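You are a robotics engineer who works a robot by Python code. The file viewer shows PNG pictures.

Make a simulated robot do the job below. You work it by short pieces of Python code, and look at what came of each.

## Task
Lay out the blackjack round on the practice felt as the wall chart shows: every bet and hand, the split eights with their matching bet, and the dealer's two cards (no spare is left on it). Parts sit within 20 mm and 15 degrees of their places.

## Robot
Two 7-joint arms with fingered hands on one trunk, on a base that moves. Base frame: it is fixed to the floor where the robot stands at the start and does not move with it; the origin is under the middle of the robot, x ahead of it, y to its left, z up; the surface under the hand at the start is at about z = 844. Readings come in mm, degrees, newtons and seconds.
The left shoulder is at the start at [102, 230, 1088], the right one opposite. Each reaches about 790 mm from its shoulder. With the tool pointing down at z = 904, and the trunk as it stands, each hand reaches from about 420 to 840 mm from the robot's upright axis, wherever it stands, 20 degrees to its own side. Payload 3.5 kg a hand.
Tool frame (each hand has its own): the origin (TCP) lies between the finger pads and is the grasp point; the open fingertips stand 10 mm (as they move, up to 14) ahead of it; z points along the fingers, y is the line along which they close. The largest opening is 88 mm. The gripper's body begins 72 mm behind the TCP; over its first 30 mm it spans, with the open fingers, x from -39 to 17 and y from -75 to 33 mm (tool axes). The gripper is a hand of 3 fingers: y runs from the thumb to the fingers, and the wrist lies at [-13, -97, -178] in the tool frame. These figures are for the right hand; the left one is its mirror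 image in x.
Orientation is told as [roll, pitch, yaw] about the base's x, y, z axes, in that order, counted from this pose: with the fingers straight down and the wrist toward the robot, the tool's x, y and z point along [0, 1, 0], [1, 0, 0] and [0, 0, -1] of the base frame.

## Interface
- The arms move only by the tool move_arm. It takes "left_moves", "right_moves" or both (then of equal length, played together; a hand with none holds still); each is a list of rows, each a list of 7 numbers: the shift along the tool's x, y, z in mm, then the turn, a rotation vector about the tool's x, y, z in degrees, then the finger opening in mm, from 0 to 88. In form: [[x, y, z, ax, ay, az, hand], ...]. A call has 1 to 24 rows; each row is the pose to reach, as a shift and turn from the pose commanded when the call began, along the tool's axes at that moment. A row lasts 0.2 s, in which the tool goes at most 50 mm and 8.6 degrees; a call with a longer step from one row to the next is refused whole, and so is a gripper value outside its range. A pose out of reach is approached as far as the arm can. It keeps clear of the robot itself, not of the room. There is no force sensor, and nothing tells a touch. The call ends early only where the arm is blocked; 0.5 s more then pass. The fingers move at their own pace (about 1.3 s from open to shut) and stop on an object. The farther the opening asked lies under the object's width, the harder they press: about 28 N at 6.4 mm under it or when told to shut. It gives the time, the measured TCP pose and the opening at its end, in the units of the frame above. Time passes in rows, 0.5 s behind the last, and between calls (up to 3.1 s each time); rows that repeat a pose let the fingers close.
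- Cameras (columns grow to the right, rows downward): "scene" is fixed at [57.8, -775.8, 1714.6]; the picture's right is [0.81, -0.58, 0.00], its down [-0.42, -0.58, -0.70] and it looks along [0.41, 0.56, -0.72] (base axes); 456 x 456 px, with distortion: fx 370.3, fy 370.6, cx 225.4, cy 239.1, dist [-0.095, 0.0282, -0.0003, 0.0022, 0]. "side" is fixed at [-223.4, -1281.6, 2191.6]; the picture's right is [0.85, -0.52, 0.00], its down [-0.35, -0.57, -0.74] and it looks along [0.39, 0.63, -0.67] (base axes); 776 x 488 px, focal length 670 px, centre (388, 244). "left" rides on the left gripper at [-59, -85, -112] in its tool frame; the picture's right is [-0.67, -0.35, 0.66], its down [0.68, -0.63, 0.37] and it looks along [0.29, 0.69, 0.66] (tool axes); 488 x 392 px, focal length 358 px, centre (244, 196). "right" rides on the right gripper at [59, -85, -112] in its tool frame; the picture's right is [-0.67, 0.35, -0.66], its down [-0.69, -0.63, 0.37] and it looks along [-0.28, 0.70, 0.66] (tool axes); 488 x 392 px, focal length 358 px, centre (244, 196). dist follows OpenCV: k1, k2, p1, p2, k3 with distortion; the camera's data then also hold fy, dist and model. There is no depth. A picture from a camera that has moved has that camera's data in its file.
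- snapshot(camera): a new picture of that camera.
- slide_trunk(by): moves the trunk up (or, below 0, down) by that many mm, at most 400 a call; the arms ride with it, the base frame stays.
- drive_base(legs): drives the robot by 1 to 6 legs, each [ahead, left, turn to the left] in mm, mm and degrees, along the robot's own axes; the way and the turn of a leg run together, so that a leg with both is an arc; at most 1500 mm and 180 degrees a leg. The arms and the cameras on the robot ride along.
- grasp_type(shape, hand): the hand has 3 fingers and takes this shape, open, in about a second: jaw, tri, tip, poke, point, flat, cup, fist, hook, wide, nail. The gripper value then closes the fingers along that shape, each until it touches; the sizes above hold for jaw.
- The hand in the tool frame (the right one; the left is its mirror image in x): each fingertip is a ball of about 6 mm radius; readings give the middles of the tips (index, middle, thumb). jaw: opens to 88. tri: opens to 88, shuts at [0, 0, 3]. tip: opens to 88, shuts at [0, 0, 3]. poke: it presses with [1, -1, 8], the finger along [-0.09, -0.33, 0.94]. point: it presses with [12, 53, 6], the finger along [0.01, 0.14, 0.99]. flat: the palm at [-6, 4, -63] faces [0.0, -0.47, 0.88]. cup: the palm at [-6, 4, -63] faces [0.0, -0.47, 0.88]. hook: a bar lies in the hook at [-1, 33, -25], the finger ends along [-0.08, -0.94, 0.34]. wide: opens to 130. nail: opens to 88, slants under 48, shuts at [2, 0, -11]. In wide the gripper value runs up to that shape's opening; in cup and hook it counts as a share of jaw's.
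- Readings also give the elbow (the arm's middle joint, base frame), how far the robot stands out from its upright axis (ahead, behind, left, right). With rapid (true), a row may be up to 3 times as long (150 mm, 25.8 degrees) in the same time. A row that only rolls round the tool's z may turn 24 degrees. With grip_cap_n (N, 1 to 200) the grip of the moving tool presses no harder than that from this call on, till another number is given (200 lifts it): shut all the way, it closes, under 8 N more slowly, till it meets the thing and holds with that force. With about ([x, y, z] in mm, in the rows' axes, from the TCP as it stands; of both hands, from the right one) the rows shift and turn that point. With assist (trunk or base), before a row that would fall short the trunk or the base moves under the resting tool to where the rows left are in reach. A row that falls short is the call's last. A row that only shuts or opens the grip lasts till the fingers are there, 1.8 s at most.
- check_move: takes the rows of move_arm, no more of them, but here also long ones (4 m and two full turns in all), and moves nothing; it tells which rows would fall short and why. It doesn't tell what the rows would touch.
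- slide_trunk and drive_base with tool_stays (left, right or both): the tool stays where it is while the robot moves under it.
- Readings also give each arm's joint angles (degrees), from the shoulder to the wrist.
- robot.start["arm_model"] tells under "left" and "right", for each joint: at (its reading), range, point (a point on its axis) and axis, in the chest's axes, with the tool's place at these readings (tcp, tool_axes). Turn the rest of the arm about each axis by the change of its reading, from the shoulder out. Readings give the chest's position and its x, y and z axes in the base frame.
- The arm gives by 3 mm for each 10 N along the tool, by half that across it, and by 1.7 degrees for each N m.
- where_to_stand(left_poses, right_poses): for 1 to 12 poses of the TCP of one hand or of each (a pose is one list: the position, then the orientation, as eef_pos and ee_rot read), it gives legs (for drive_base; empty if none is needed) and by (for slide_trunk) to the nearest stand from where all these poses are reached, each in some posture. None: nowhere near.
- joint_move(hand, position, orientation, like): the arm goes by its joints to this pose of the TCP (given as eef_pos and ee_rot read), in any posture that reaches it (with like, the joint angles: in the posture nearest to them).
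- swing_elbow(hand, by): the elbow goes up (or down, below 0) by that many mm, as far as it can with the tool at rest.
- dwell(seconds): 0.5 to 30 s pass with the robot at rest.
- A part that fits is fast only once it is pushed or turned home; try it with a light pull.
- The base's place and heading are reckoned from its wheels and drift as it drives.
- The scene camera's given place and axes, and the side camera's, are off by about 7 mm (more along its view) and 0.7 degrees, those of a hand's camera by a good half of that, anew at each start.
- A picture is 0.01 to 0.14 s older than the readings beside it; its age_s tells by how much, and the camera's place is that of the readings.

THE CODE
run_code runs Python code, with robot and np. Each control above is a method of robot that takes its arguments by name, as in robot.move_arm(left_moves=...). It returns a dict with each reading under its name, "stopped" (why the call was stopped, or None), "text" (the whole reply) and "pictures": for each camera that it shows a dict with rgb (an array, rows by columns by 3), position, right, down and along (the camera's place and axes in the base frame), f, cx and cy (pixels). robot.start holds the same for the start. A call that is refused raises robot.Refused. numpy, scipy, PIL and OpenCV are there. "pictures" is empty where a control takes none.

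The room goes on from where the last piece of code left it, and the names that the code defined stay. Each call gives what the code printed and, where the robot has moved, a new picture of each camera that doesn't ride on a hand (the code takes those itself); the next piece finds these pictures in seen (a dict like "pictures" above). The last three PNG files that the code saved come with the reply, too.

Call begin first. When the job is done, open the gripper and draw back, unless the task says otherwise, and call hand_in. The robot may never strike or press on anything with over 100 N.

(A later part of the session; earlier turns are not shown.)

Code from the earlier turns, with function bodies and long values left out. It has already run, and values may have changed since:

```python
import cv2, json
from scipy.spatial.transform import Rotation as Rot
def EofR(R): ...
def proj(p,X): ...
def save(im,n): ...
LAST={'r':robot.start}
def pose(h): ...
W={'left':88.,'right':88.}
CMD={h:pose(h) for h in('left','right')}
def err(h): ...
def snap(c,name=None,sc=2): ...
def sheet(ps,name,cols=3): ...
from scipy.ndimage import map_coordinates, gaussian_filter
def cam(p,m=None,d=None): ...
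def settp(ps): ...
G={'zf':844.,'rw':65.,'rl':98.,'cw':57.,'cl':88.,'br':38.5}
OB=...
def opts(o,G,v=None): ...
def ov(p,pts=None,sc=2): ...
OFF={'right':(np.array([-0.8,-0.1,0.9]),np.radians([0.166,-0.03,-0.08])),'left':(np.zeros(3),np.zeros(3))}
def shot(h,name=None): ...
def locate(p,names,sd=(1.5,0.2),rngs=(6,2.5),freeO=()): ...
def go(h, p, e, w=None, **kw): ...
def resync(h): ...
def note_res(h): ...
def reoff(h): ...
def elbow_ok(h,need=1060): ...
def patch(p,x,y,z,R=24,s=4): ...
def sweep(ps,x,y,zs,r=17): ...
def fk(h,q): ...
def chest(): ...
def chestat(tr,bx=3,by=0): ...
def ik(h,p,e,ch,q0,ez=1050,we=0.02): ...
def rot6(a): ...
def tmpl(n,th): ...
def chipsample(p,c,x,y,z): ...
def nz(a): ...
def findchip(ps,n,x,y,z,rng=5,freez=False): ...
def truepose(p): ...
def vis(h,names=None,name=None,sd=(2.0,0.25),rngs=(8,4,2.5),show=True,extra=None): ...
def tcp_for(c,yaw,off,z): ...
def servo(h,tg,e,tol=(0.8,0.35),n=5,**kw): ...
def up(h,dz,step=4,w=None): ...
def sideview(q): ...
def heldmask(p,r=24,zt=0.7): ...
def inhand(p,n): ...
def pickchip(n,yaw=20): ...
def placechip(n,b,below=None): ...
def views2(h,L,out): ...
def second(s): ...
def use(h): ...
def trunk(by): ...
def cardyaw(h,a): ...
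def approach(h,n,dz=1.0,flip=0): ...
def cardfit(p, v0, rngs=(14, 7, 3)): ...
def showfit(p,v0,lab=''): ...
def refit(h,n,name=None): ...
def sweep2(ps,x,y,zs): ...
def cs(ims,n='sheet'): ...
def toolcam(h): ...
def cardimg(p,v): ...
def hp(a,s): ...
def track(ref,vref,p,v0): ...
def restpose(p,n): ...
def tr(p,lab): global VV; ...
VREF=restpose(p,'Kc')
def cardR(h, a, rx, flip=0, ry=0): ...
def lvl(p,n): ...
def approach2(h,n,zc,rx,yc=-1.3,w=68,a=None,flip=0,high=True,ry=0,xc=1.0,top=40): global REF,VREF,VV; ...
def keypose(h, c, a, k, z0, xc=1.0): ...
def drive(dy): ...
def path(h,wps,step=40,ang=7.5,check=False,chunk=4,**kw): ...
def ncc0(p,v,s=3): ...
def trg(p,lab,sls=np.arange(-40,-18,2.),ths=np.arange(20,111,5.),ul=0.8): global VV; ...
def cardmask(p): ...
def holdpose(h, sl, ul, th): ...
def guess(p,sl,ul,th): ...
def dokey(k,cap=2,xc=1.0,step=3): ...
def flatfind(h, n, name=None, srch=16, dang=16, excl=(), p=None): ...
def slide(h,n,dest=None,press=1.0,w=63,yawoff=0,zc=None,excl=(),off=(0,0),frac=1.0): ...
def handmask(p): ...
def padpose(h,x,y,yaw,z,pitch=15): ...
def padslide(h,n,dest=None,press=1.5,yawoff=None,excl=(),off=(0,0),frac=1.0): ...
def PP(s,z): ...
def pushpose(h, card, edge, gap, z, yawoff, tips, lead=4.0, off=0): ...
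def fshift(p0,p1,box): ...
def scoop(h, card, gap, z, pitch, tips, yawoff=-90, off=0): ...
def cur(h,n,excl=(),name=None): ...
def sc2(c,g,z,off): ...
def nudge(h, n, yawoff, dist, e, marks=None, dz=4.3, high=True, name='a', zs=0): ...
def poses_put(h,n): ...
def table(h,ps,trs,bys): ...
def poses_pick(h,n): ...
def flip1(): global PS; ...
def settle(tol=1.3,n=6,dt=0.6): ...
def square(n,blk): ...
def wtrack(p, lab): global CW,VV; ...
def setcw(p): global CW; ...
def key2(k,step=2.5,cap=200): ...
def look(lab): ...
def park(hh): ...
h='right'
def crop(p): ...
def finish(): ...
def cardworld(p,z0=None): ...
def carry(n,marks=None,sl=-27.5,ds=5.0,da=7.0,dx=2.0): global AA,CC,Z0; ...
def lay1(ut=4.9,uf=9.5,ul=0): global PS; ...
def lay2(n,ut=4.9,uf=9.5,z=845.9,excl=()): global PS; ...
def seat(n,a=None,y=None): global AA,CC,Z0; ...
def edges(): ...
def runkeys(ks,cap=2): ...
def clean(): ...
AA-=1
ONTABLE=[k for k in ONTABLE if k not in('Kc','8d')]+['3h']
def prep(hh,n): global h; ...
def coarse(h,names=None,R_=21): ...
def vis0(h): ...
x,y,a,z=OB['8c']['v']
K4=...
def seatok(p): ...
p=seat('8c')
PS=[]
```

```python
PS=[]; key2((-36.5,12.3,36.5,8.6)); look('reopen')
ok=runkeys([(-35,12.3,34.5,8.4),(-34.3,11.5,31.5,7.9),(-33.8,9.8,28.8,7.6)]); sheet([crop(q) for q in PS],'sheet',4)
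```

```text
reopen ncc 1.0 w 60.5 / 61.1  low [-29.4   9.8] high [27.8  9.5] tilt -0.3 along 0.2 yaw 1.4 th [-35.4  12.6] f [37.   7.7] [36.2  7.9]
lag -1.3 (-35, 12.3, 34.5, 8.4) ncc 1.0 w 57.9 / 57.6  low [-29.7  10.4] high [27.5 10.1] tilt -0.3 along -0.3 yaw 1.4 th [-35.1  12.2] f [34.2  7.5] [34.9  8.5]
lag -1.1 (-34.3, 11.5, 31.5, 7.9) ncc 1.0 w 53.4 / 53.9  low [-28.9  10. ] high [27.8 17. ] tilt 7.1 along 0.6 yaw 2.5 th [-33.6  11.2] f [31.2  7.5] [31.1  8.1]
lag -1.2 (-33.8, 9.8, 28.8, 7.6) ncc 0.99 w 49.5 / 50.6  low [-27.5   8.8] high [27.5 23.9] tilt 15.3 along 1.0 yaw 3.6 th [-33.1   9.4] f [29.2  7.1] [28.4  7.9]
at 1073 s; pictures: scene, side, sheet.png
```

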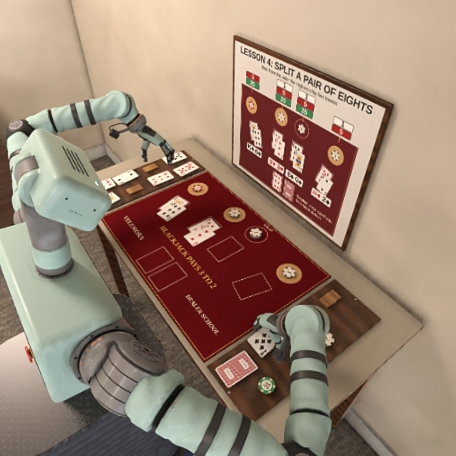

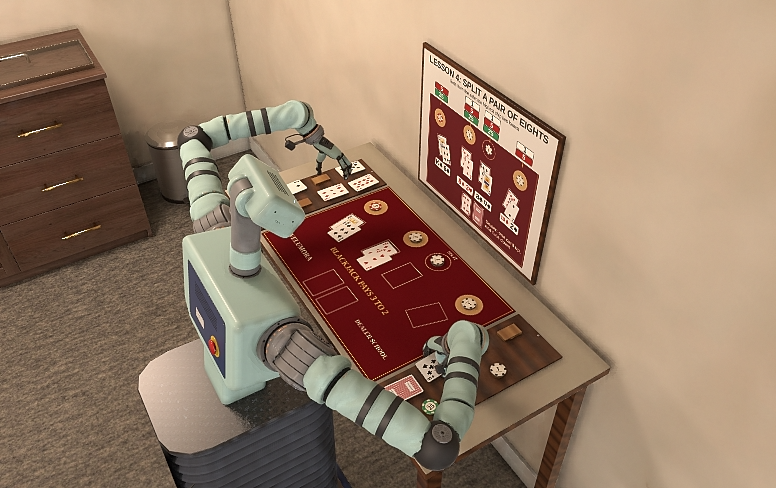

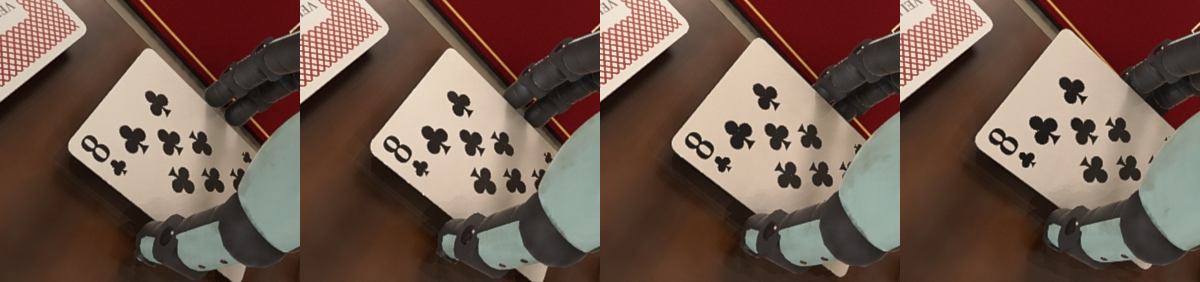

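```python
K5=[(-35.7,12.3,35.5,8.3),(-34.3,11.8,31.8,7.8),(-33.8,10.0,28.8,7.6),(-33.5,8.3,26,8.8),(-33,7.7,22.8,15),(-33,7.8,19.1,19),(-32.5,7.8,16.0,19),(-32.3,8.5,12.3,19.3),(-31.5,10.5,6,20.5),(-31,13,1,21.5),(-31,15,-5,21.5),(-30,17.5,-11,21)]
PS=[]; ok=runkeys(K5[3:]) and finish(); print(ok,LAST['r'][h+'_elbow']); sheet([crop(q) for q in PS],'sheet',4)
```

```text
lag -0.4 (-33.5, 8.3, 26, 8.8) ncc 0.99 w 46.6 / 47.5  low [-27.8   8.6] high [25.  30.5] tilt 22.6 along -1.8 yaw -1.3 th [-33.1   8.5] f [25.3  8.1] [26.4  9.1]
lag 0.6 (-33, 7.7, 22.8, 15) ncc 0.98 w 43.8 / 44.3  low [-27.4   9.1] high [20.1 40.8] tilt 33.7 along -0.3 yaw 0.6 th [-32.9   7.5] f [23.  14.5] [23.3 14.2]
lag -1.7 (-33, 7.8, 19.1, 19) ncc 0.98 w 40.5 / 41.3  low [-27.4   8. ] high [15.1 46.1] tilt 41.9 along 0.2 yaw 1.4 th [-32.8   7.9] f [19.4 18.4] [19.  17.3]
lag -1.5 (-32.5, 7.8, 16.0, 19) ncc 0.46 w 36.5 / 37.8 lost
STOP
False [196.4, -739.7, 1038.2]
at 1080 s; pictures: scene, side, sheet.png
```

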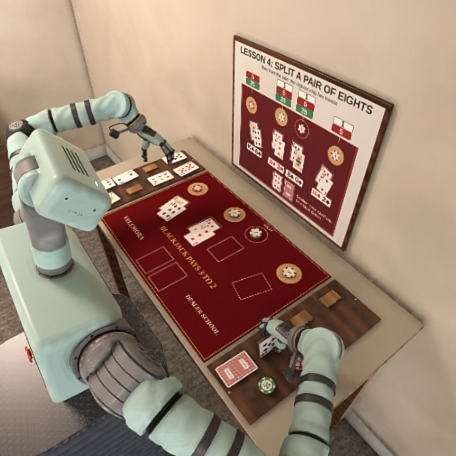

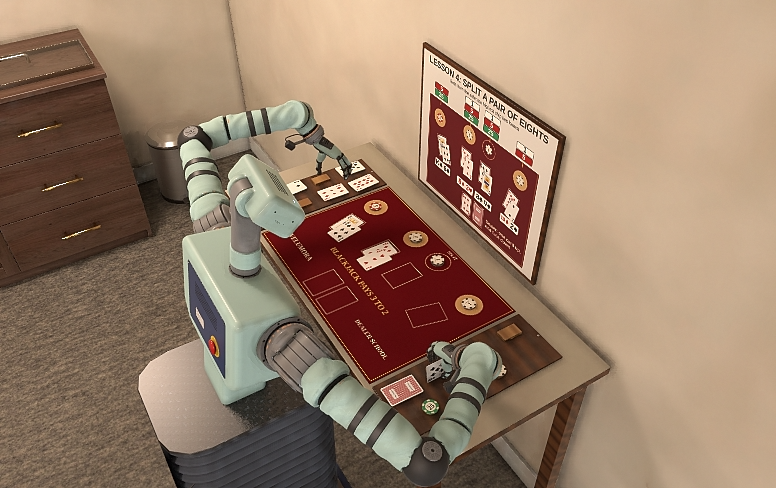

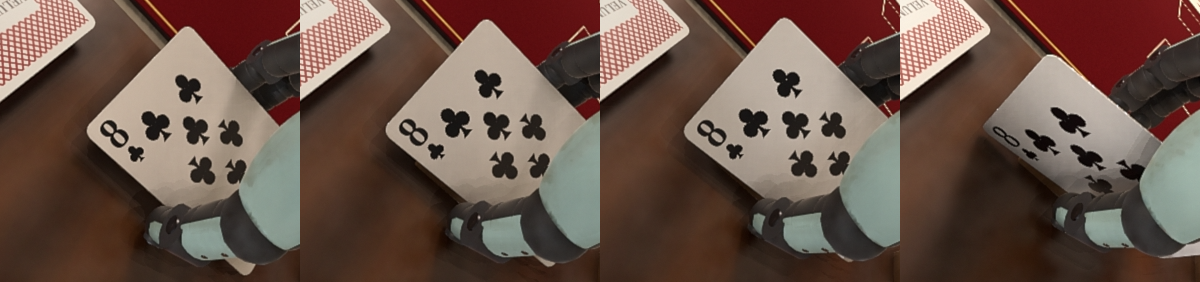

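```python
p=shot(h); trg(p,'find',sls=np.arange(-32,-12,2.),ths=np.arange(60,131,5.),ul=1.5); save(ov(p),'a')
```

```text
find v [ -2.4  -5.6 -11.2 -50.3  -1.1   1.1] ncc 0.959 w 36.5
  low [-29.3   0.1] high [-3.6 51.3] tilt 63.3 along -1.4 yaw -1.1 th [-32.4   7.8] f [16.  19.6] [16.3 19. ]
at 1080 s; pictures: a.png
```

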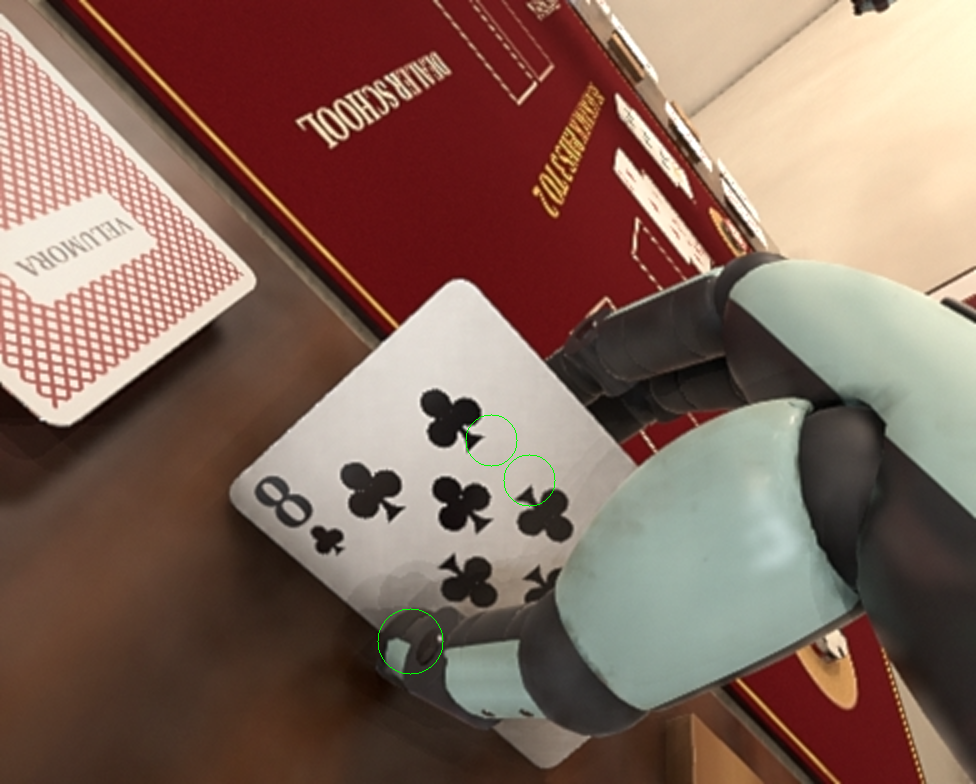

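```python
setcw(p); PS=[]; ok=runkeys([(-32.5,7.9,10,19.3),(-32.3,8.5,5,19.5),(-31.5,12,0,21)]+K5[10:]) and finish(); print(ok,LAST['r'][h+'_elbow']); sheet([crop(q) for q in PS],'sheet',4)
```

```text
lag -0.7 (-32.5, 7.9, 10, 19.3) ncc 0.97 w 31.2 / 32.0  low [-31.6   0.9] high [ 2.8 46.7] tilt 53.0 along -1.0 yaw -1.6 th [-31.    7.5] f [10.4 19.1] [10.6 19.1]
lag -0.9 (-32.3, 8.5, 5, 19.5) ncc 0.97 w 26.8 / 26.9  low [-31.7   0.6] high [ 2.5 46.5] tilt 53.2 along -1.0 yaw -1.3 th [-32.8   8.2] f [ 6.3 18.3] [ 5.1 19.4]
lag -1.3 (-31.5, 12, 0, 21) ncc 0.96 w 20.8 / 20.8  low [-30.7   0.4] high [-1.4 49.5] tilt 59.2 along -0.9 yaw -1.7 th [-30.2  12.8] f [-0.  20.9] [ 0.8 20.8]
lag -0.0 (-31, 15, -5, 21.5) ncc 0.96 w 15.5 / 14.8  low [-29.6  -0.4] high [-4.4 51. ] tilt 63.9 along -0.9 yaw -1.2 th [-31.2  15.3] f [-4.5 20.4] [-3.7 21.1]
lag -0.4 (-30, 17.5, -11, 21) ncc 0.96 w 7.8 / 7.3  low [-29.7  -0.9] high [-9.9 52.8] tilt 69.8 along 0.1 yaw 2.6 th [-29.3  18.3] f [-12.5  20.4] [-9.8 20.4]
lag -0.6 (-28.5, 20.5, -16.5, 20.5) ncc 0.95 w 0.1 / 0  low [-26.7   2.5] high [-18.  59.] tilt 81.2 along -0.3 yaw 1.1 th [-26.8  20.9] f [-17.9  20.2] [-17.4  20.3]
shut ncc 0.94 w 0.1 / 0  low [-26.7   2.3] high [-19.5  59.1] tilt 82.8 along -0.4 yaw -0.3 th [-28.6  21.7] f [-18.  19.] [-18.9  20.6]
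lift v [-1.57e+00 -5.20e-01 -7.00e+00 -8.29e+01  3.00e-02  8.50e-01] ncc 0.936 finger edge y,z [  3.  -35.4] thumb edge [-4.1 21.4] w 0.1 tips [[4.1, 4.1], [3.2, 2.5], [-6.5, 1.4]]
True [210.6, -744.4, 1074.3]
at 1088 s; pictures: scene, side, sheet.png
```

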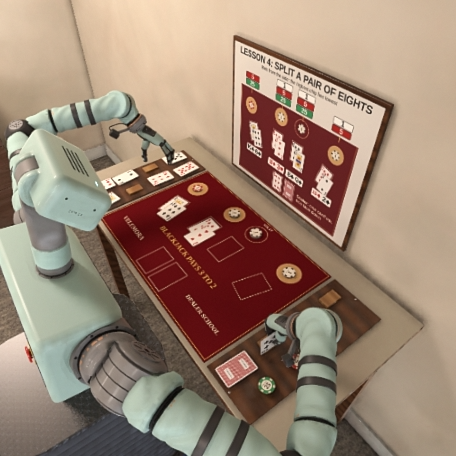

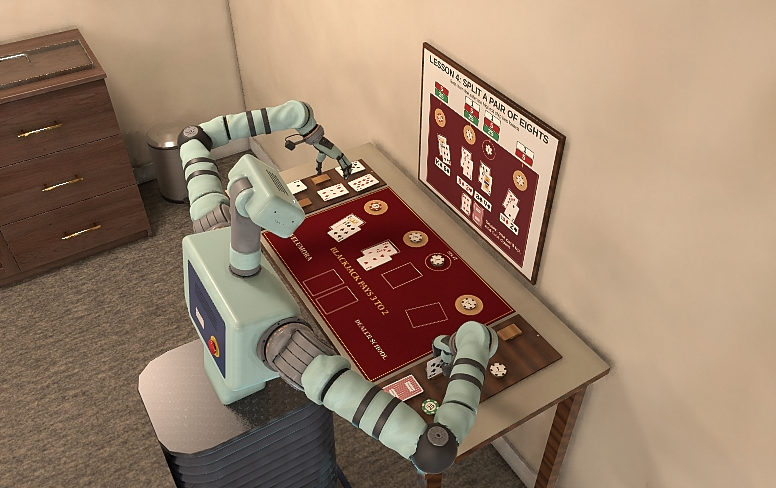

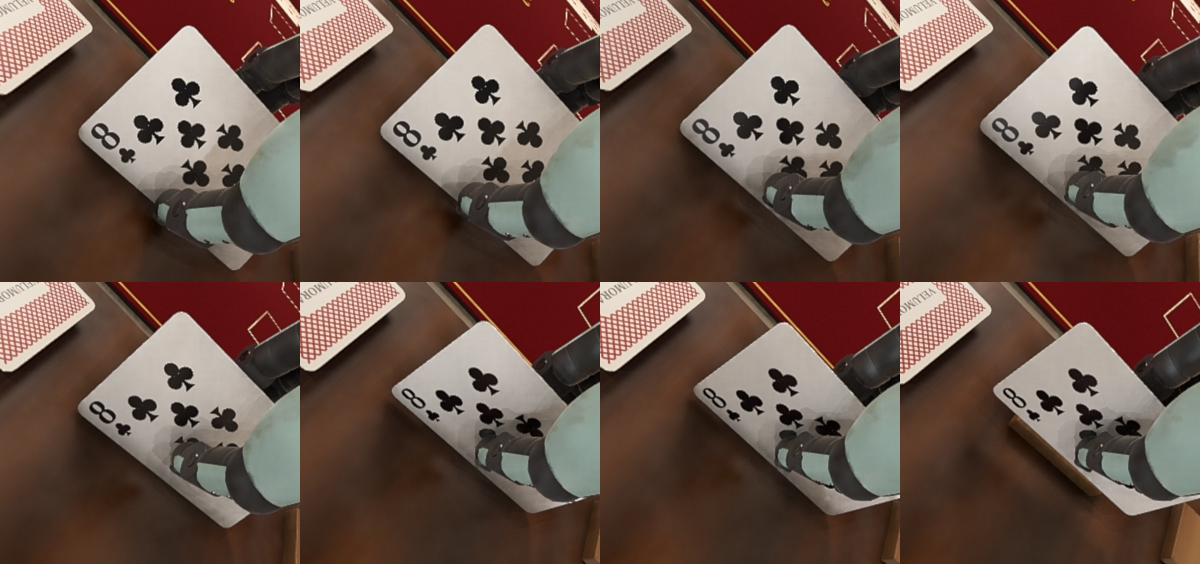

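```python
ONTABLE=[k for k in ONTABLE if k!='8c']
up(h,70,20); go(h,[480,-420,965],[0,0,88],step=30); drive(235); vis0(h)
p=carry('8c',ds=5,da=8,dx=2)
```

```text
[3.5, 0.8, 0.9] [542.0, 230.0, 596.0, 539.0] chest axes: [[0.9852, 0.0128, -0.1708], [-0.0133, 0.9999, -0.0019], [0.1707, 0.0042, 0.9853]]
coarse 4227 -0.5 [-6.  -6.   0.5] vis [ 478.81 -185.3   967.92] [-0.54  0.45 87.97] read [ 485.2 -179.2  966.7] n 55 med 0.12 sd [0.37 0.24 0.76] w 0.1
coarse 5288 -1.0 [-6.  -6.   0.5] vis [ 523.54 -148.26  944.72] [ 0.28  4.56 82.88] read [ 528.8 -142.7  945.4] n 59 med 0.24 sd [0.28 0.14 0.46] w 0.1
over v [ -1.98   0.58  -6.03 -81.66   1.64   2.07] ncc 0.943 finger edge y,z [  4.7 -34.3] thumb edge [-3.6 22.2] w 0.1 tips [[4.1, 4.1], [3.8, 3.1], [-4.2, 1.9]]
vis [ 522.   -148.61  872.15] [-2.78  4.   82.39] read [ 529.3 -143.1  874. ] n 29 med 0.34 sd [0.19 0.2  0.5 ] w 0.1
low v [ -2.14   1.04  -5.34 -81.54   1.69   2.21] ncc 0.963 finger edge y,z [  5.2 -33.6] thumb edge [-3.2 22.9] w 0.1 tips [[4.1, 4.1], [3.8, 3.1], [-4.2, 1.9]]
  low [-27.9   4.1] high [-15.6  59.9] tilt 77.6 along -0.0 yaw -8.1 th [-27.5  25.1] f [-19.4  22.1] [-19.5  23.7]
[312.9, -421.7, 1042.1]
at 1096 s; pictures: scene, side, a.png
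```

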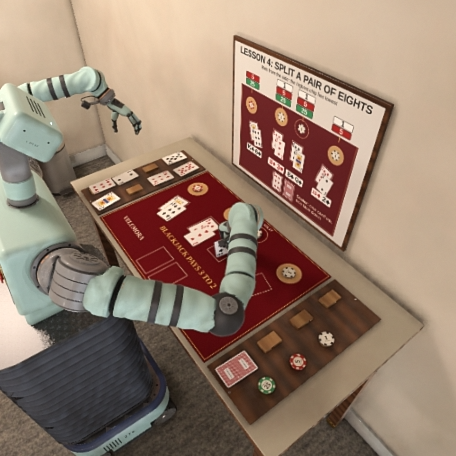

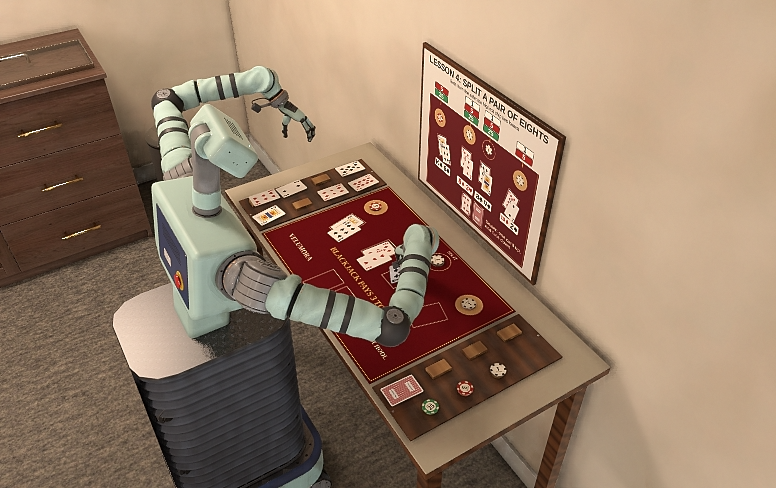

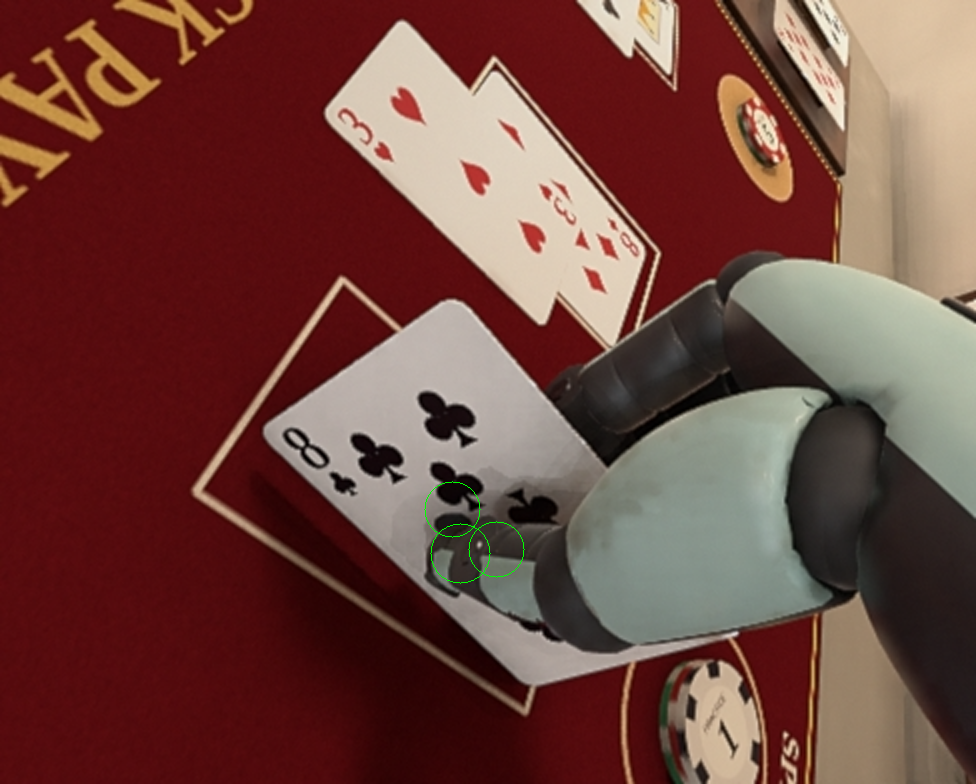

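```python
LOW=['Kc','8d']
def lowmask(p):
    m=np.zeros((392,488),np.uint8); c=cam(p)
    for n in LOW:
        x,y,a,z=OB[n]['v']; X=Rot.from_euler('z',a,degrees=True).apply([[i*52,j*36,0] for i,j in[(1,1),(1,-1),(-1,-1),(-1,1)]])+[x,y,z]
        if ((X-c['position'])@c['along']).min()>20: cv2.fillConvexPoly(m,np.clip(proj(c,X),-3000,3000).astype(np.int32),1)
    return m
def shot(h,name=None):
    p=snap(h,name); p['tp']=(p['cmd'][0]+OFF[h][0],Rot.from_rotvec(OFF[h][1]).as_matrix()@p['cmd'][1]); p['mask']=handmask(p)|lowmask(p); return p
p=vis0(h); p=vis(h,extra=cardmask,rngs=(3,2.5),sd=(2,.35)); tr(p,'low'); cardworld(p); print(err(h))
```

```text
coarse 2761 -0.5 [-7.5 -6.   0.5] vis [ 521.74 -148.75  872.78] [-2.92  4.23 82.29] read [ 529.3 -143.1  874. ] n 19 med 0.18 sd [0.24 0.25 0.74] w 0.1
vis [ 521.62 -148.76  872.69] [-3.07  4.12 82.23] read [ 529.3 -143.1  874. ] n 19 med 0.22 sd [0.25 0.25 0.74] w 0.1
low v [ -2.16   1.09  -5.27 -81.53   1.7    2.21] ncc 0.963 finger edge y,z [  5.3 -33.5] thumb edge [-3.1 23. ] w 0.1 tips [[4.1, 4.1], [3.8, 3.1], [-4.2, 1.9]]
  low [-28.1   4.6] high [-15.6  60.4] tilt 77.4 along 0.3 yaw -8.2 th [-27.7  25.6] f [-19.6  22.6] [-19.7  24.3]
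(array([ 1.3, -1.7,  0.6]), array([-0.15, -0.15,  0.08]))
at 1096 s; pictures: none, as the robot has not moved
```

```python
def lay1(ul=0):
    global PS,UT
    PS=[]
    go(h,*holdpose(h,-28,ul,78),step=1.5); p=shot(h); setcw(p)
    t,R=CMD[h]; path(h,[(t+2*R[:,1],R,4)]); settle(); look('loose'); us=[]
    for k in[(-32,15,-12.8,15.5),(-32.5,11,-11,13)]:
        key2(k,step=2); c=look(str(k))
        if c>.6: us.append(edges()[0])
    UT=float(np.clip((np.mean(us) if us else -.5)+6.2,4.0,8.5)); print('UT',UT)
    for k in[(-32.3,UT,-7,UT+4.1),(-32.2,UT,-1,UT+4.3),(-32,UT,5,UT+4.3),(-32,UT,11,UT+4.3)]:
        key2(k,step=2); look(str(k[2]))
    print('lag',err(h)[0],'elbow',LAST['r'][h+'_elbow']); sheet([crop(q) for q in PS],'sheet',4)
lay1()
```

```text
loose ncc 0.98 w 2.2 / 4  low [-35.5  -1.6] high [-5.8 47.3] tilt 58.7 along 0.2 yaw -4.4 th [-30.1  20.3] f [-14.1  17.6] [-13.6  18.2]
(-32, 15, -12.8, 15.5) ncc 0.98 w 5.1 / 7.2  low [-34.3  -2.1] high [-6.7 47.9] tilt 60.9 along -0.1 yaw -2.7 th [-33.2  15.1] f [-13.4  13.9] [-13.   14.3]
(-32.5, 11, -11, 13) ncc 0.97 w 5.9 / 7.2  low [-29.9  -1.1] high [-9.1 52.1] tilt 68.4 along 0.3 yaw -1.1 th [-32.5  11.1] f [-12.6  11.2] [-12.3  12.9]
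UT 4.613523992987791
-7 ncc 0.97 w 11.5 / 13.6  low [-29.   -2.7] high [-7.7 50.3] tilt 67.9 along 0.8 yaw -0.7 th [-33.7   4. ] f [-6.9  7.2] [-6.8  8.3]
-1 ncc 0.97 w 20.7 / 19.5  low [-30.  -2.] high [-1.1 47.2] tilt 59.3 along 1.0 yaw 0.0 th [-33.4   5.6] f [-1.5  7.6] [-1.6  9.1]
5 ncc 0.97 w 25.5 / 25.2  low [-31.2  -2.5] high [ 6.2 40.4] tilt 48.6 along 1.6 yaw 0.0 th [-33.5   4.7] f [5.3 7.1] [5.  8.2]
11 ncc 0.98 w 30.7 / 31.2  low [-31.9  -2.5] high [12.  33.5] tilt 39.0 along 1.4 yaw -0.1 th [-34.3   4.2] f [11.9  7.6] [10.9  7.9]
lag [ 0.9 -1.2  1.4] elbow [303.6, -416.3, 1013.3]
at 1105 s; pictures: scene, side, sheet.png
```

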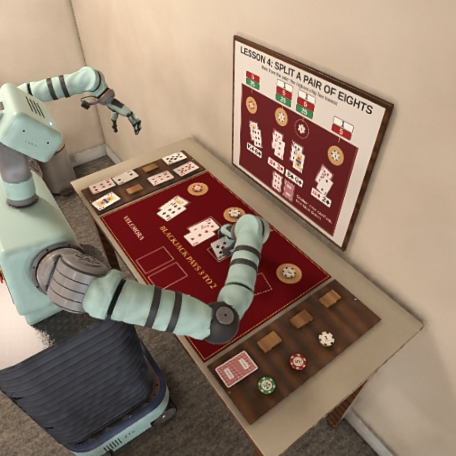

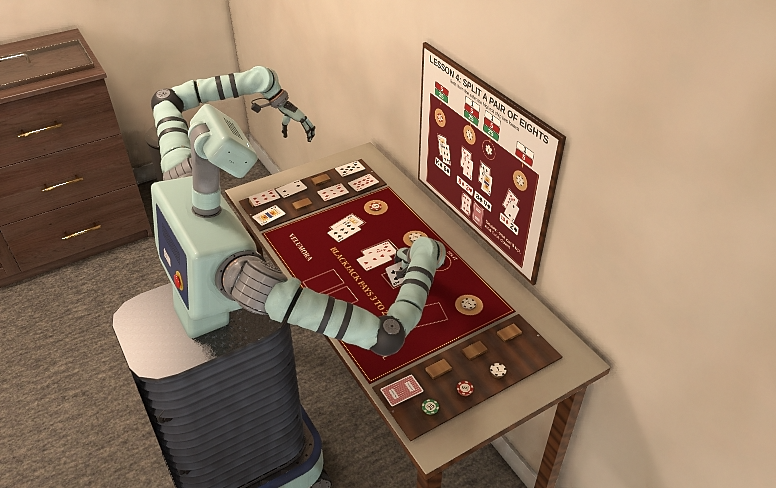

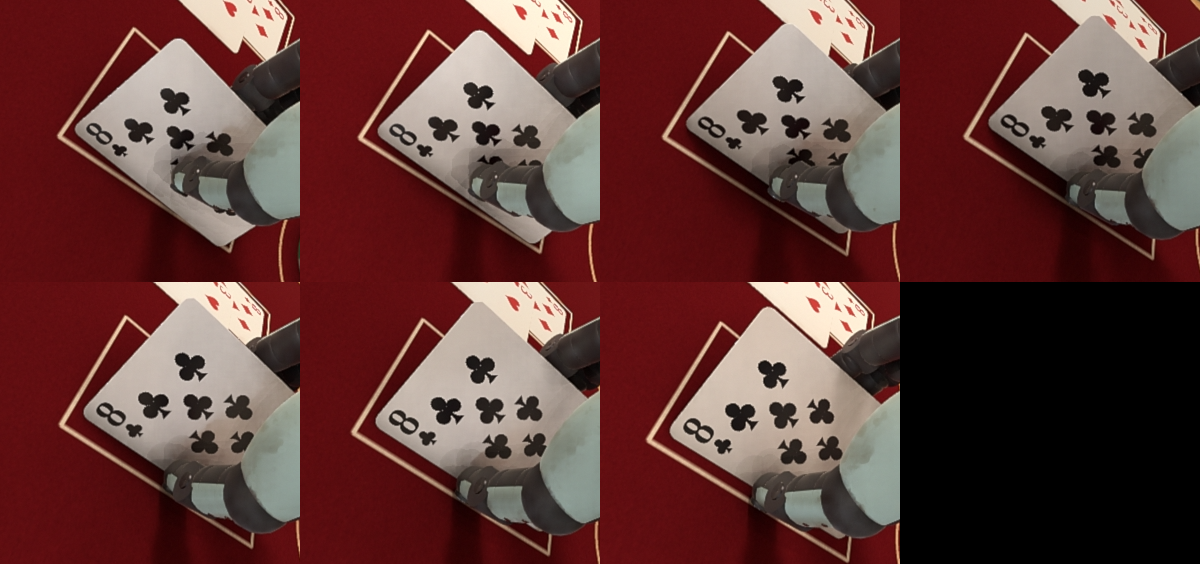

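```python
AA+=1
lay2('8c',ut=UT+.2,uf=UT+4.5,excl=('SP',))
```

```text
17 ncc 0.98 w 38.9 / 37.2  low [-33.7  -1.9] high [16.4 24.9] tilt 27.9 along 1.6 yaw -0.6 th [-34.    4.5] f [18.1  7.5] [16.4  9.2]
23 ncc 0.96 w 44.7 / 43.2  low [-35.8  -1.8] high [18.7 14.4] tilt 16.5 along 1.0 yaw -0.5 th [-35.6   5.1] f [23.3  8.6] [23.2  8.5]
29 ncc 0.97 w 50.4 / 49.2  low [-35.8  -1.4] high [21.  -1.5] tilt -0.0 along 1.7 yaw -0.4 th [-34.4   5.5] f [28.8  7.8] [29.7  8.8]
35 ncc 0.97 w 55.3 / 55.1  low [-35.3  -1.2] high [21.6 -1.6] tilt -0.4 along 1.6 yaw -0.3 th [-33.4   5.5] f [34.5  7.5] [34.8  8.7]
40 ncc 0.97 w 61.0 / 60.1  low [-35.5  -1.1] high [21.3 -1.1] tilt -0.1 along 1.5 yaw -0.3 th [-33.8   5.2] f [41.2  8.1] [41.   8.7]
tracker [ 5.247e+02 -1.328e+02 -3.000e-01  8.459e+02]
8c at [ 5.262e+02 -1.331e+02  3.000e-01  8.459e+02] error [ 1.2 -2.2  0.1] pts 12 med 0.02
at 1111 s; pictures: scene, side, a.png, sheet.png
```

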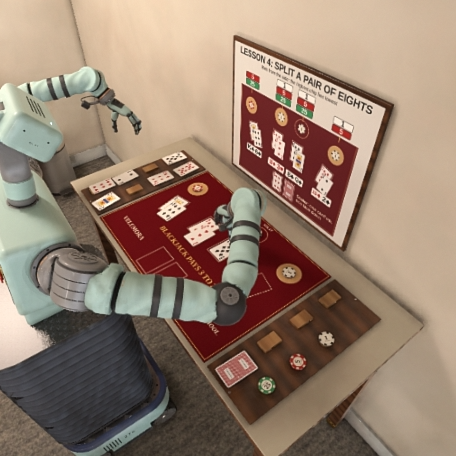

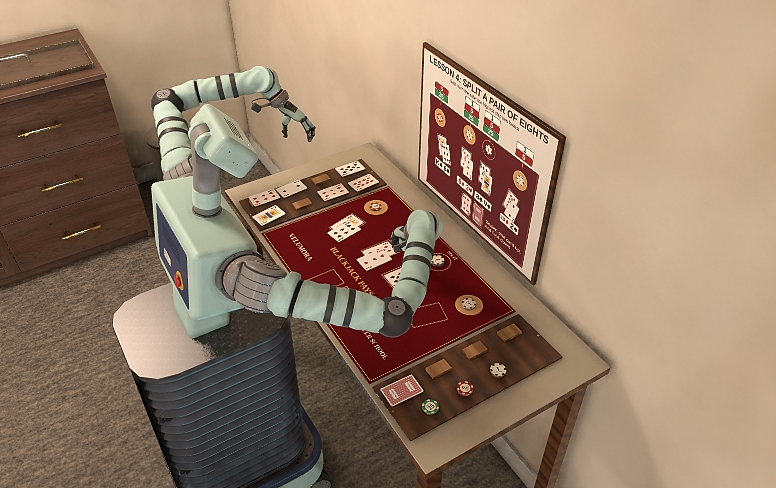

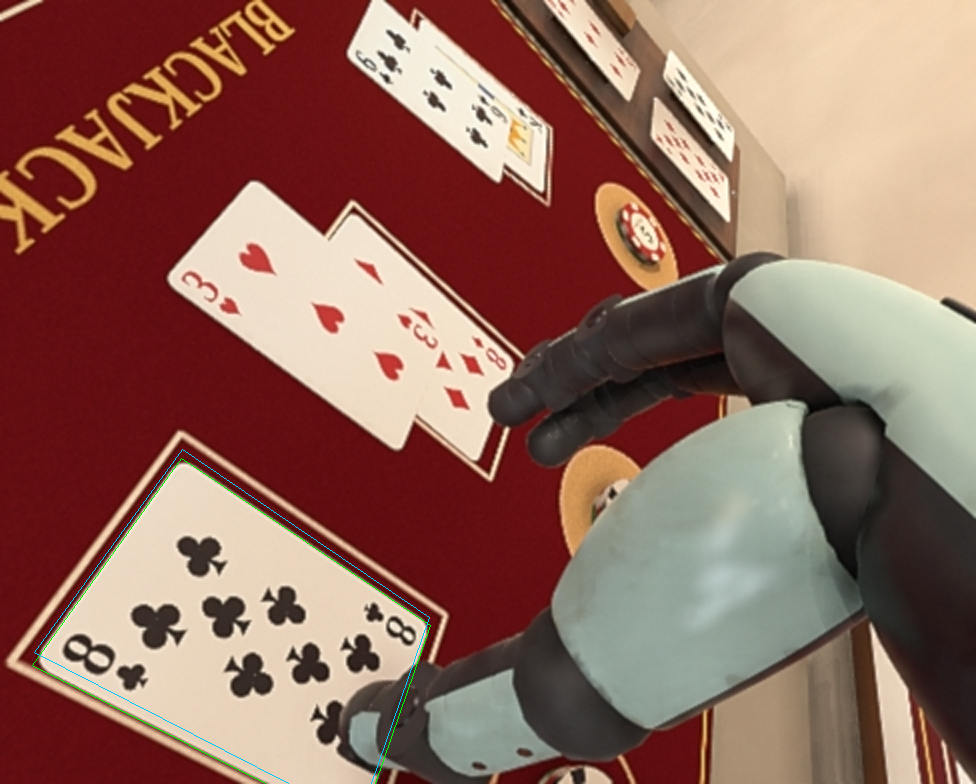

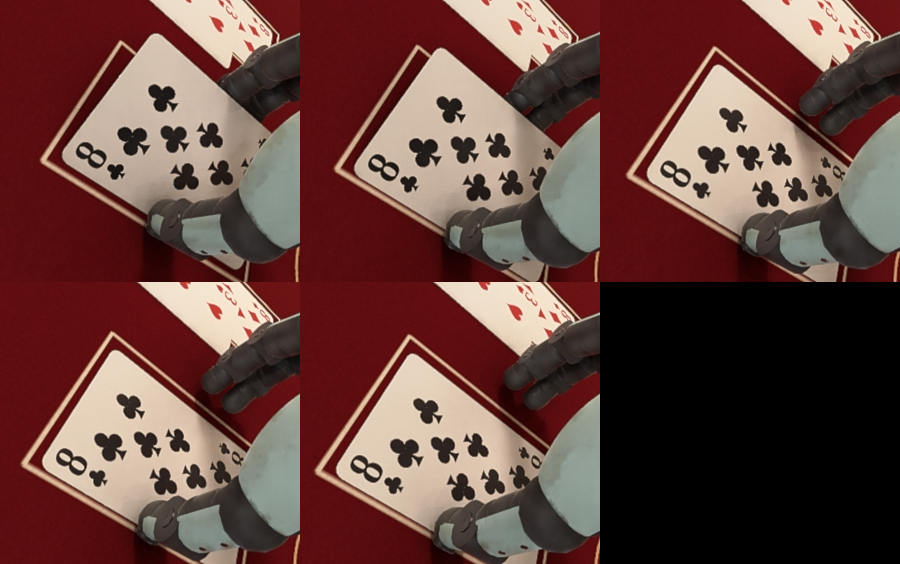

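```python
park('right'); trunk(50); print(pose('right')[0],pose('left')[0])
ONTABLE=[k for k in ONTABLE if k!='SP']+['8c']
h='left'; use(h); go(h,[360,330,1010],[0,0,-70],68,step=35,grip_cap_n=200); print(LAST['r']['left_elbow'],LAST['r']['left_joint angles'])
p=prep('left','Qs'); print(LAST['r']['left_elbow'],seatok(p))
```

```text
parked [ 471.2 -402.3 1040.4] [128.7, -523.0, 1214.8]
chest [10.7, -1.6, 1175.2] elbows [125.1, 528.2, 1204.2] [128.7, -532.2, 1223.7]
[ 472.7 -401.4 1088.2] [ 469.4  401.4 1088.7]
[71.6, 540.2, 1202.9] [-0.9, 96.1, 6.5, 118.9, 141.9, -70.6, -30.4]
coarse 2970 -0.5 [-1.5 -3.   3. ] vis [304.54 303.21 945.92] [  0.49   0.17 -80.42] read [305.1 308.2 944.6] n 48 med 0.09 sd [0.3  0.14 0.68] w 69.3
Qs was [305.5 304.4  10.  857. ] now [305.3 304.4 857.1] 10.1 tilt 0.2 41 0.05
rest pose in tool [ 0.61 -0.04  0.89 -0.19  0.03  0.17] cardfit [ 0.59 -0.04  0.74 -0.12  0.1   0.36] elbow 1098.9
lag [-1.1  3.7  0.5]
every row is in reach
 [-4.0, 77.4, -10.7, 122.3, 117.8, -66.3, -40.6]
[47.4, 534.2, 1098.9] True
at 1124 s; pictures: scene, side, a.png
```

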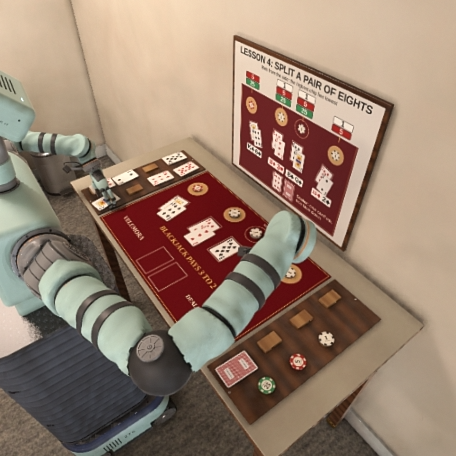

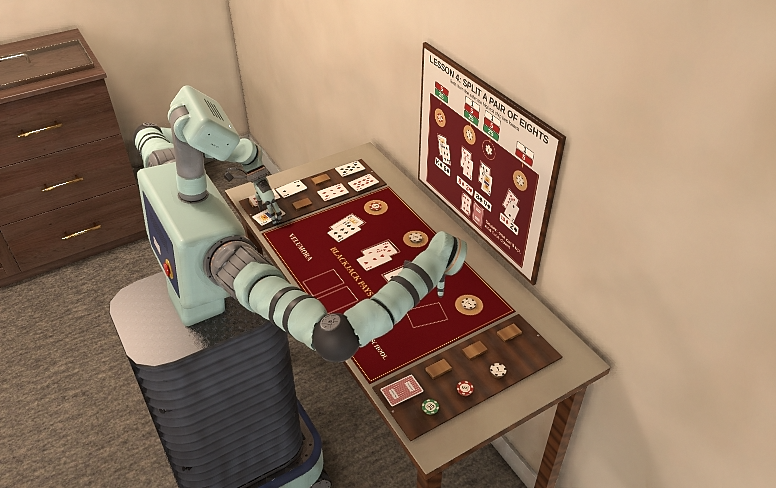

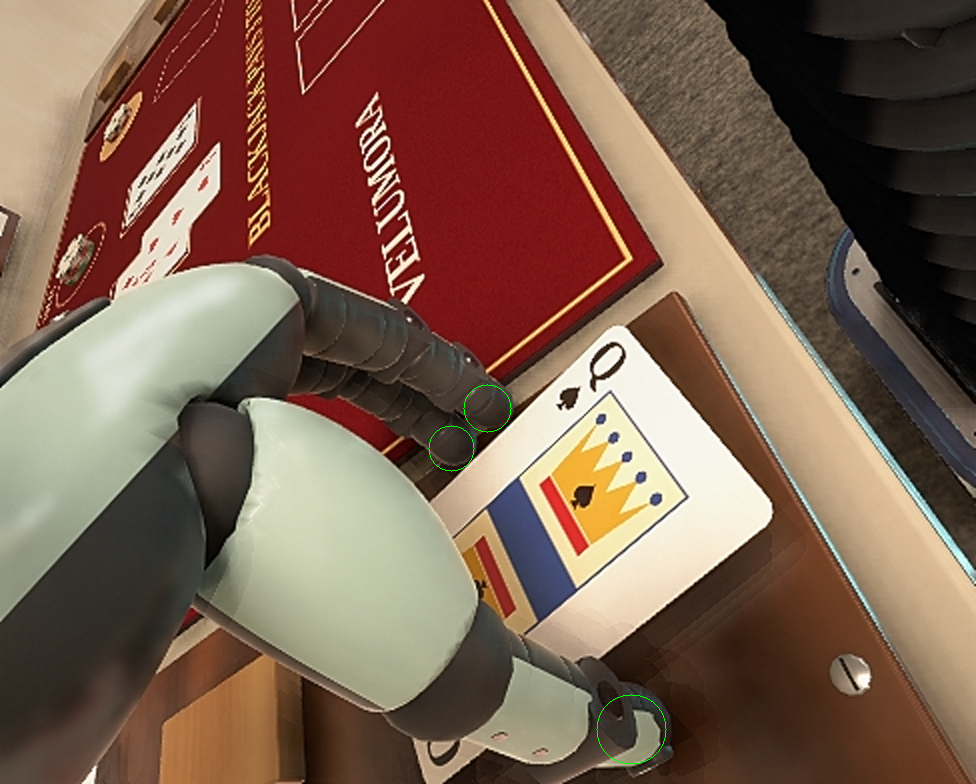

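```python
def runkeys(ks,cap=2):
    for i,k in enumerate(ks):
        dokey(k,cap=cap); settle(); p=shot(h); PS.append(p); print('lag',err(h)[0],end=' '); c=wtrack(p,str(k)); ul,th=edges()
        if c<.6 or p['w']-W[h]>6 or ul>13.5 or (k[2]<27 and th<13): print('STOP'); return False
    return True
PS=[]; ok=runkeys(K5[:7]); sheet([crop(q) for q in PS],'sheet',4); print(LAST['r'][h+'_elbow'])
```

```text
lag [-0.4  2.   0.6] (-35.7, 12.3, 35.5, 8.3) ncc 1.0 w 58.7 / 59.3  low [-29.2  10.3] high [28.  10.1] tilt -0.2 along -0.0 yaw 10.4 th [-35.7  12.9] f [35.1  7.6] [36.6  7.9]
lag [-0.8  2.   1.1] (-34.3, 11.8, 31.8, 7.8) ncc 0.99 w 54.6 / 54.2  low [-27.8   9.8] high [29.2 14.8] tilt 5.0 along -1.1 yaw 8.7 th [-34.1  11.3] f [32.3  6.8] [30.9  8.1]
lag [0.2 3.4 0.4] (-33.8, 10.0, 28.8, 7.6) ncc 0.97 w 49.6 / 50.6  low [-25.7   8.4] high [28.7 26. ] tilt 17.9 along -1.7 yaw 7.0 th [-31.8   9.5] f [29.3  7.2] [29.4  7.6]
lag [-1.1  3.7  0.3] (-33.5, 8.3, 26, 8.8) ncc 0.96 w 46.2 / 47.5  low [-26.3   7.8] high [26.  30.8] tilt 23.7 along -1.5 yaw 6.3 th [-31.7   7.4] f [25.7  7.8] [26.8  8.4]
lag [-1.   3.2  0.6] (-33, 7.7, 22.8, 15) ncc 0.96 w 43.2 / 44.3  low [-27.2   5. ] high [20.7 36.1] tilt 33.0 along -0.3 yaw 6.3 th [-32.4   7.7] f [22.2 14.9] [21.4 15.2]
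lag [-0.4  2.9 -0.1] (-33, 7.8, 19.1, 19) ncc 0.96 w 40.7 / 41.3  low [-30.8   1.7] high [16.3 33.4] tilt 33.7 along -1.5 yaw 1.4 th [-33.2   7.4] f [18.9 18.4] [19.2 18.9]
lag [-1.1  3.2  0.5] (-32.5, 7.8, 16.0, 19) ncc 0.96 w 36.7 / 37.8  low [-30.7   1.3] high [13.2 37.3] tilt 39.0 along -1.1 yaw 0.7 th [-30.4   8.2] f [14.5 18.5] [16.3 18.5]
[19.9, 525.0, 1080.0]
at 1131 s; pictures: scene, side, sheet.png
```

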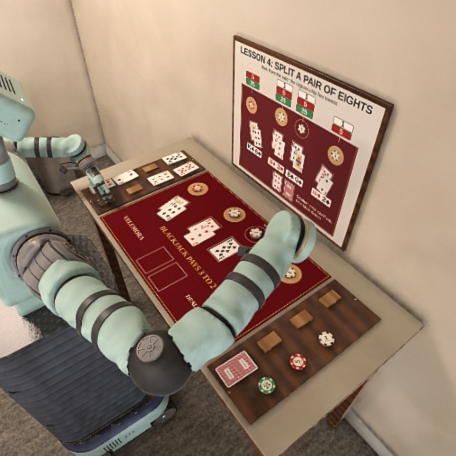

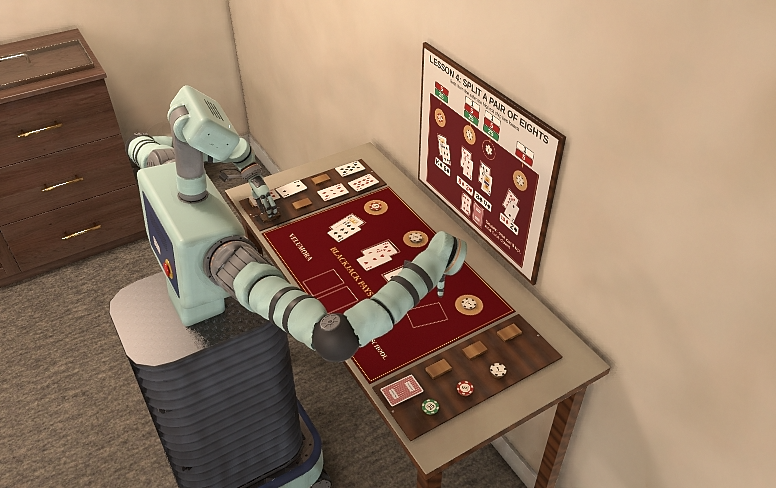

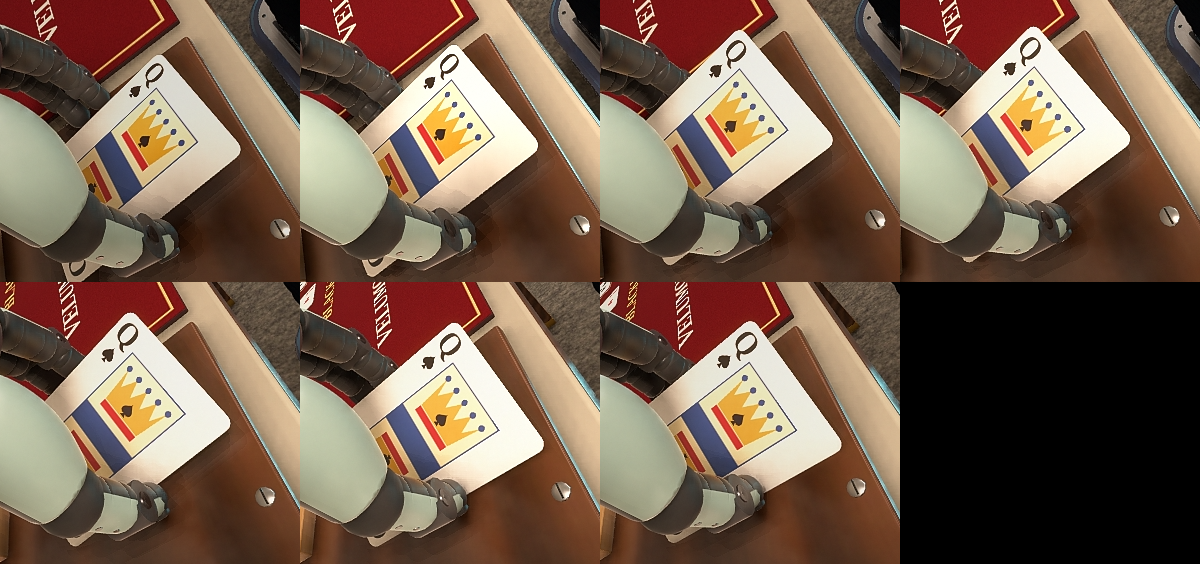

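```python
AA-=3
PS=[]; ok=runkeys(K5[7:]) and finish(); print(ok,LAST['r'][h+'_elbow']); sheet([crop(q) for q in PS],'sheet',4)
```

```text
lag [-1.8  2.6  0.6] (-32.3, 8.5, 12.3, 19.3) ncc 0.96 w 32.0 / 33.9  low [-29.2   2. ] high [10.1 43.4] tilt 46.4 along -1.3 yaw 1.5 th [-31.5   9.6] f [11.8 19.3] [12.8 19. ]
lag [-2.4  3.2  0.2] (-31.5, 10.5, 6, 20.5) ncc 0.95 w 26.7 / 26.8  low [-29.6   2.2] high [ 4.7 47.8] tilt 52.9 along -0.5 yaw 1.4 th [-30.7  10.1] f [ 5.4 20.7] [ 7.1 20.6]
lag [-1.2  2.  -1.9] (-31, 13, 1, 21.5) ncc 0.94 w 21.0 / 21.1  low [-27.8   1.9] high [-0.  51.8] tilt 60.7 along -0.5 yaw 0.6 th [-28.9  14.1] f [-0.6 20.3] [ 2.4 21.8]
lag [-0.6  2.3 -0.4] (-31, 15, -5, 21.5) ncc 0.94 w 15.9 / 14.8  low [-29.2   1.6] high [-3.6 52.7] tilt 63.2 along -0.2 yaw -0.5 th [-30.3  15.5] f [-5.2 21.9] [-3.8 20.9]
lag [-0.6  1.9 -0.2] (-30, 17.5, -11, 21) ncc 0.93 w 6.8 / 7.3  low [-25.8   1.8] high [-8.4 56.2] tilt 72.0 along -0.2 yaw -2.6 th [-28.3  18.4] f [-11.1  21.1] [-11.1  20.6]
lag [ 0.   2.2 -0.4] (-28.5, 20.5, -16.5, 20.5) ncc 0.95 w 1.1 / 0.0  low [-24.   3.] high [-19.   59.9] tilt 85.0 along 0.0 yaw 9.2 th [-27.7  21.7] f [-16.7  20.4] [-17.1  20.9]
shut ncc 0.93 w 0.0 / 0  low [-24.3   2.8] high [-17.2  59.6] tilt 82.8 along 0.3 yaw 10.0 th [-27.7  21.7] f [-16.7  20.4] [-16.9  20.2]
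lift v [  1.43   1.71  -7.58 -82.7    1.53  -2.98] ncc 0.933 finger edge y,z [  5.3 -35.9] thumb edge [-1.9 20.8] w 0.0 tips [[5.4, 2.7], [5.2, 2.9], [-5.6, 1.4]]
True [41.7, 538.8, 1125.8]
at 1143 s; pictures: scene, side, sheet.png
```

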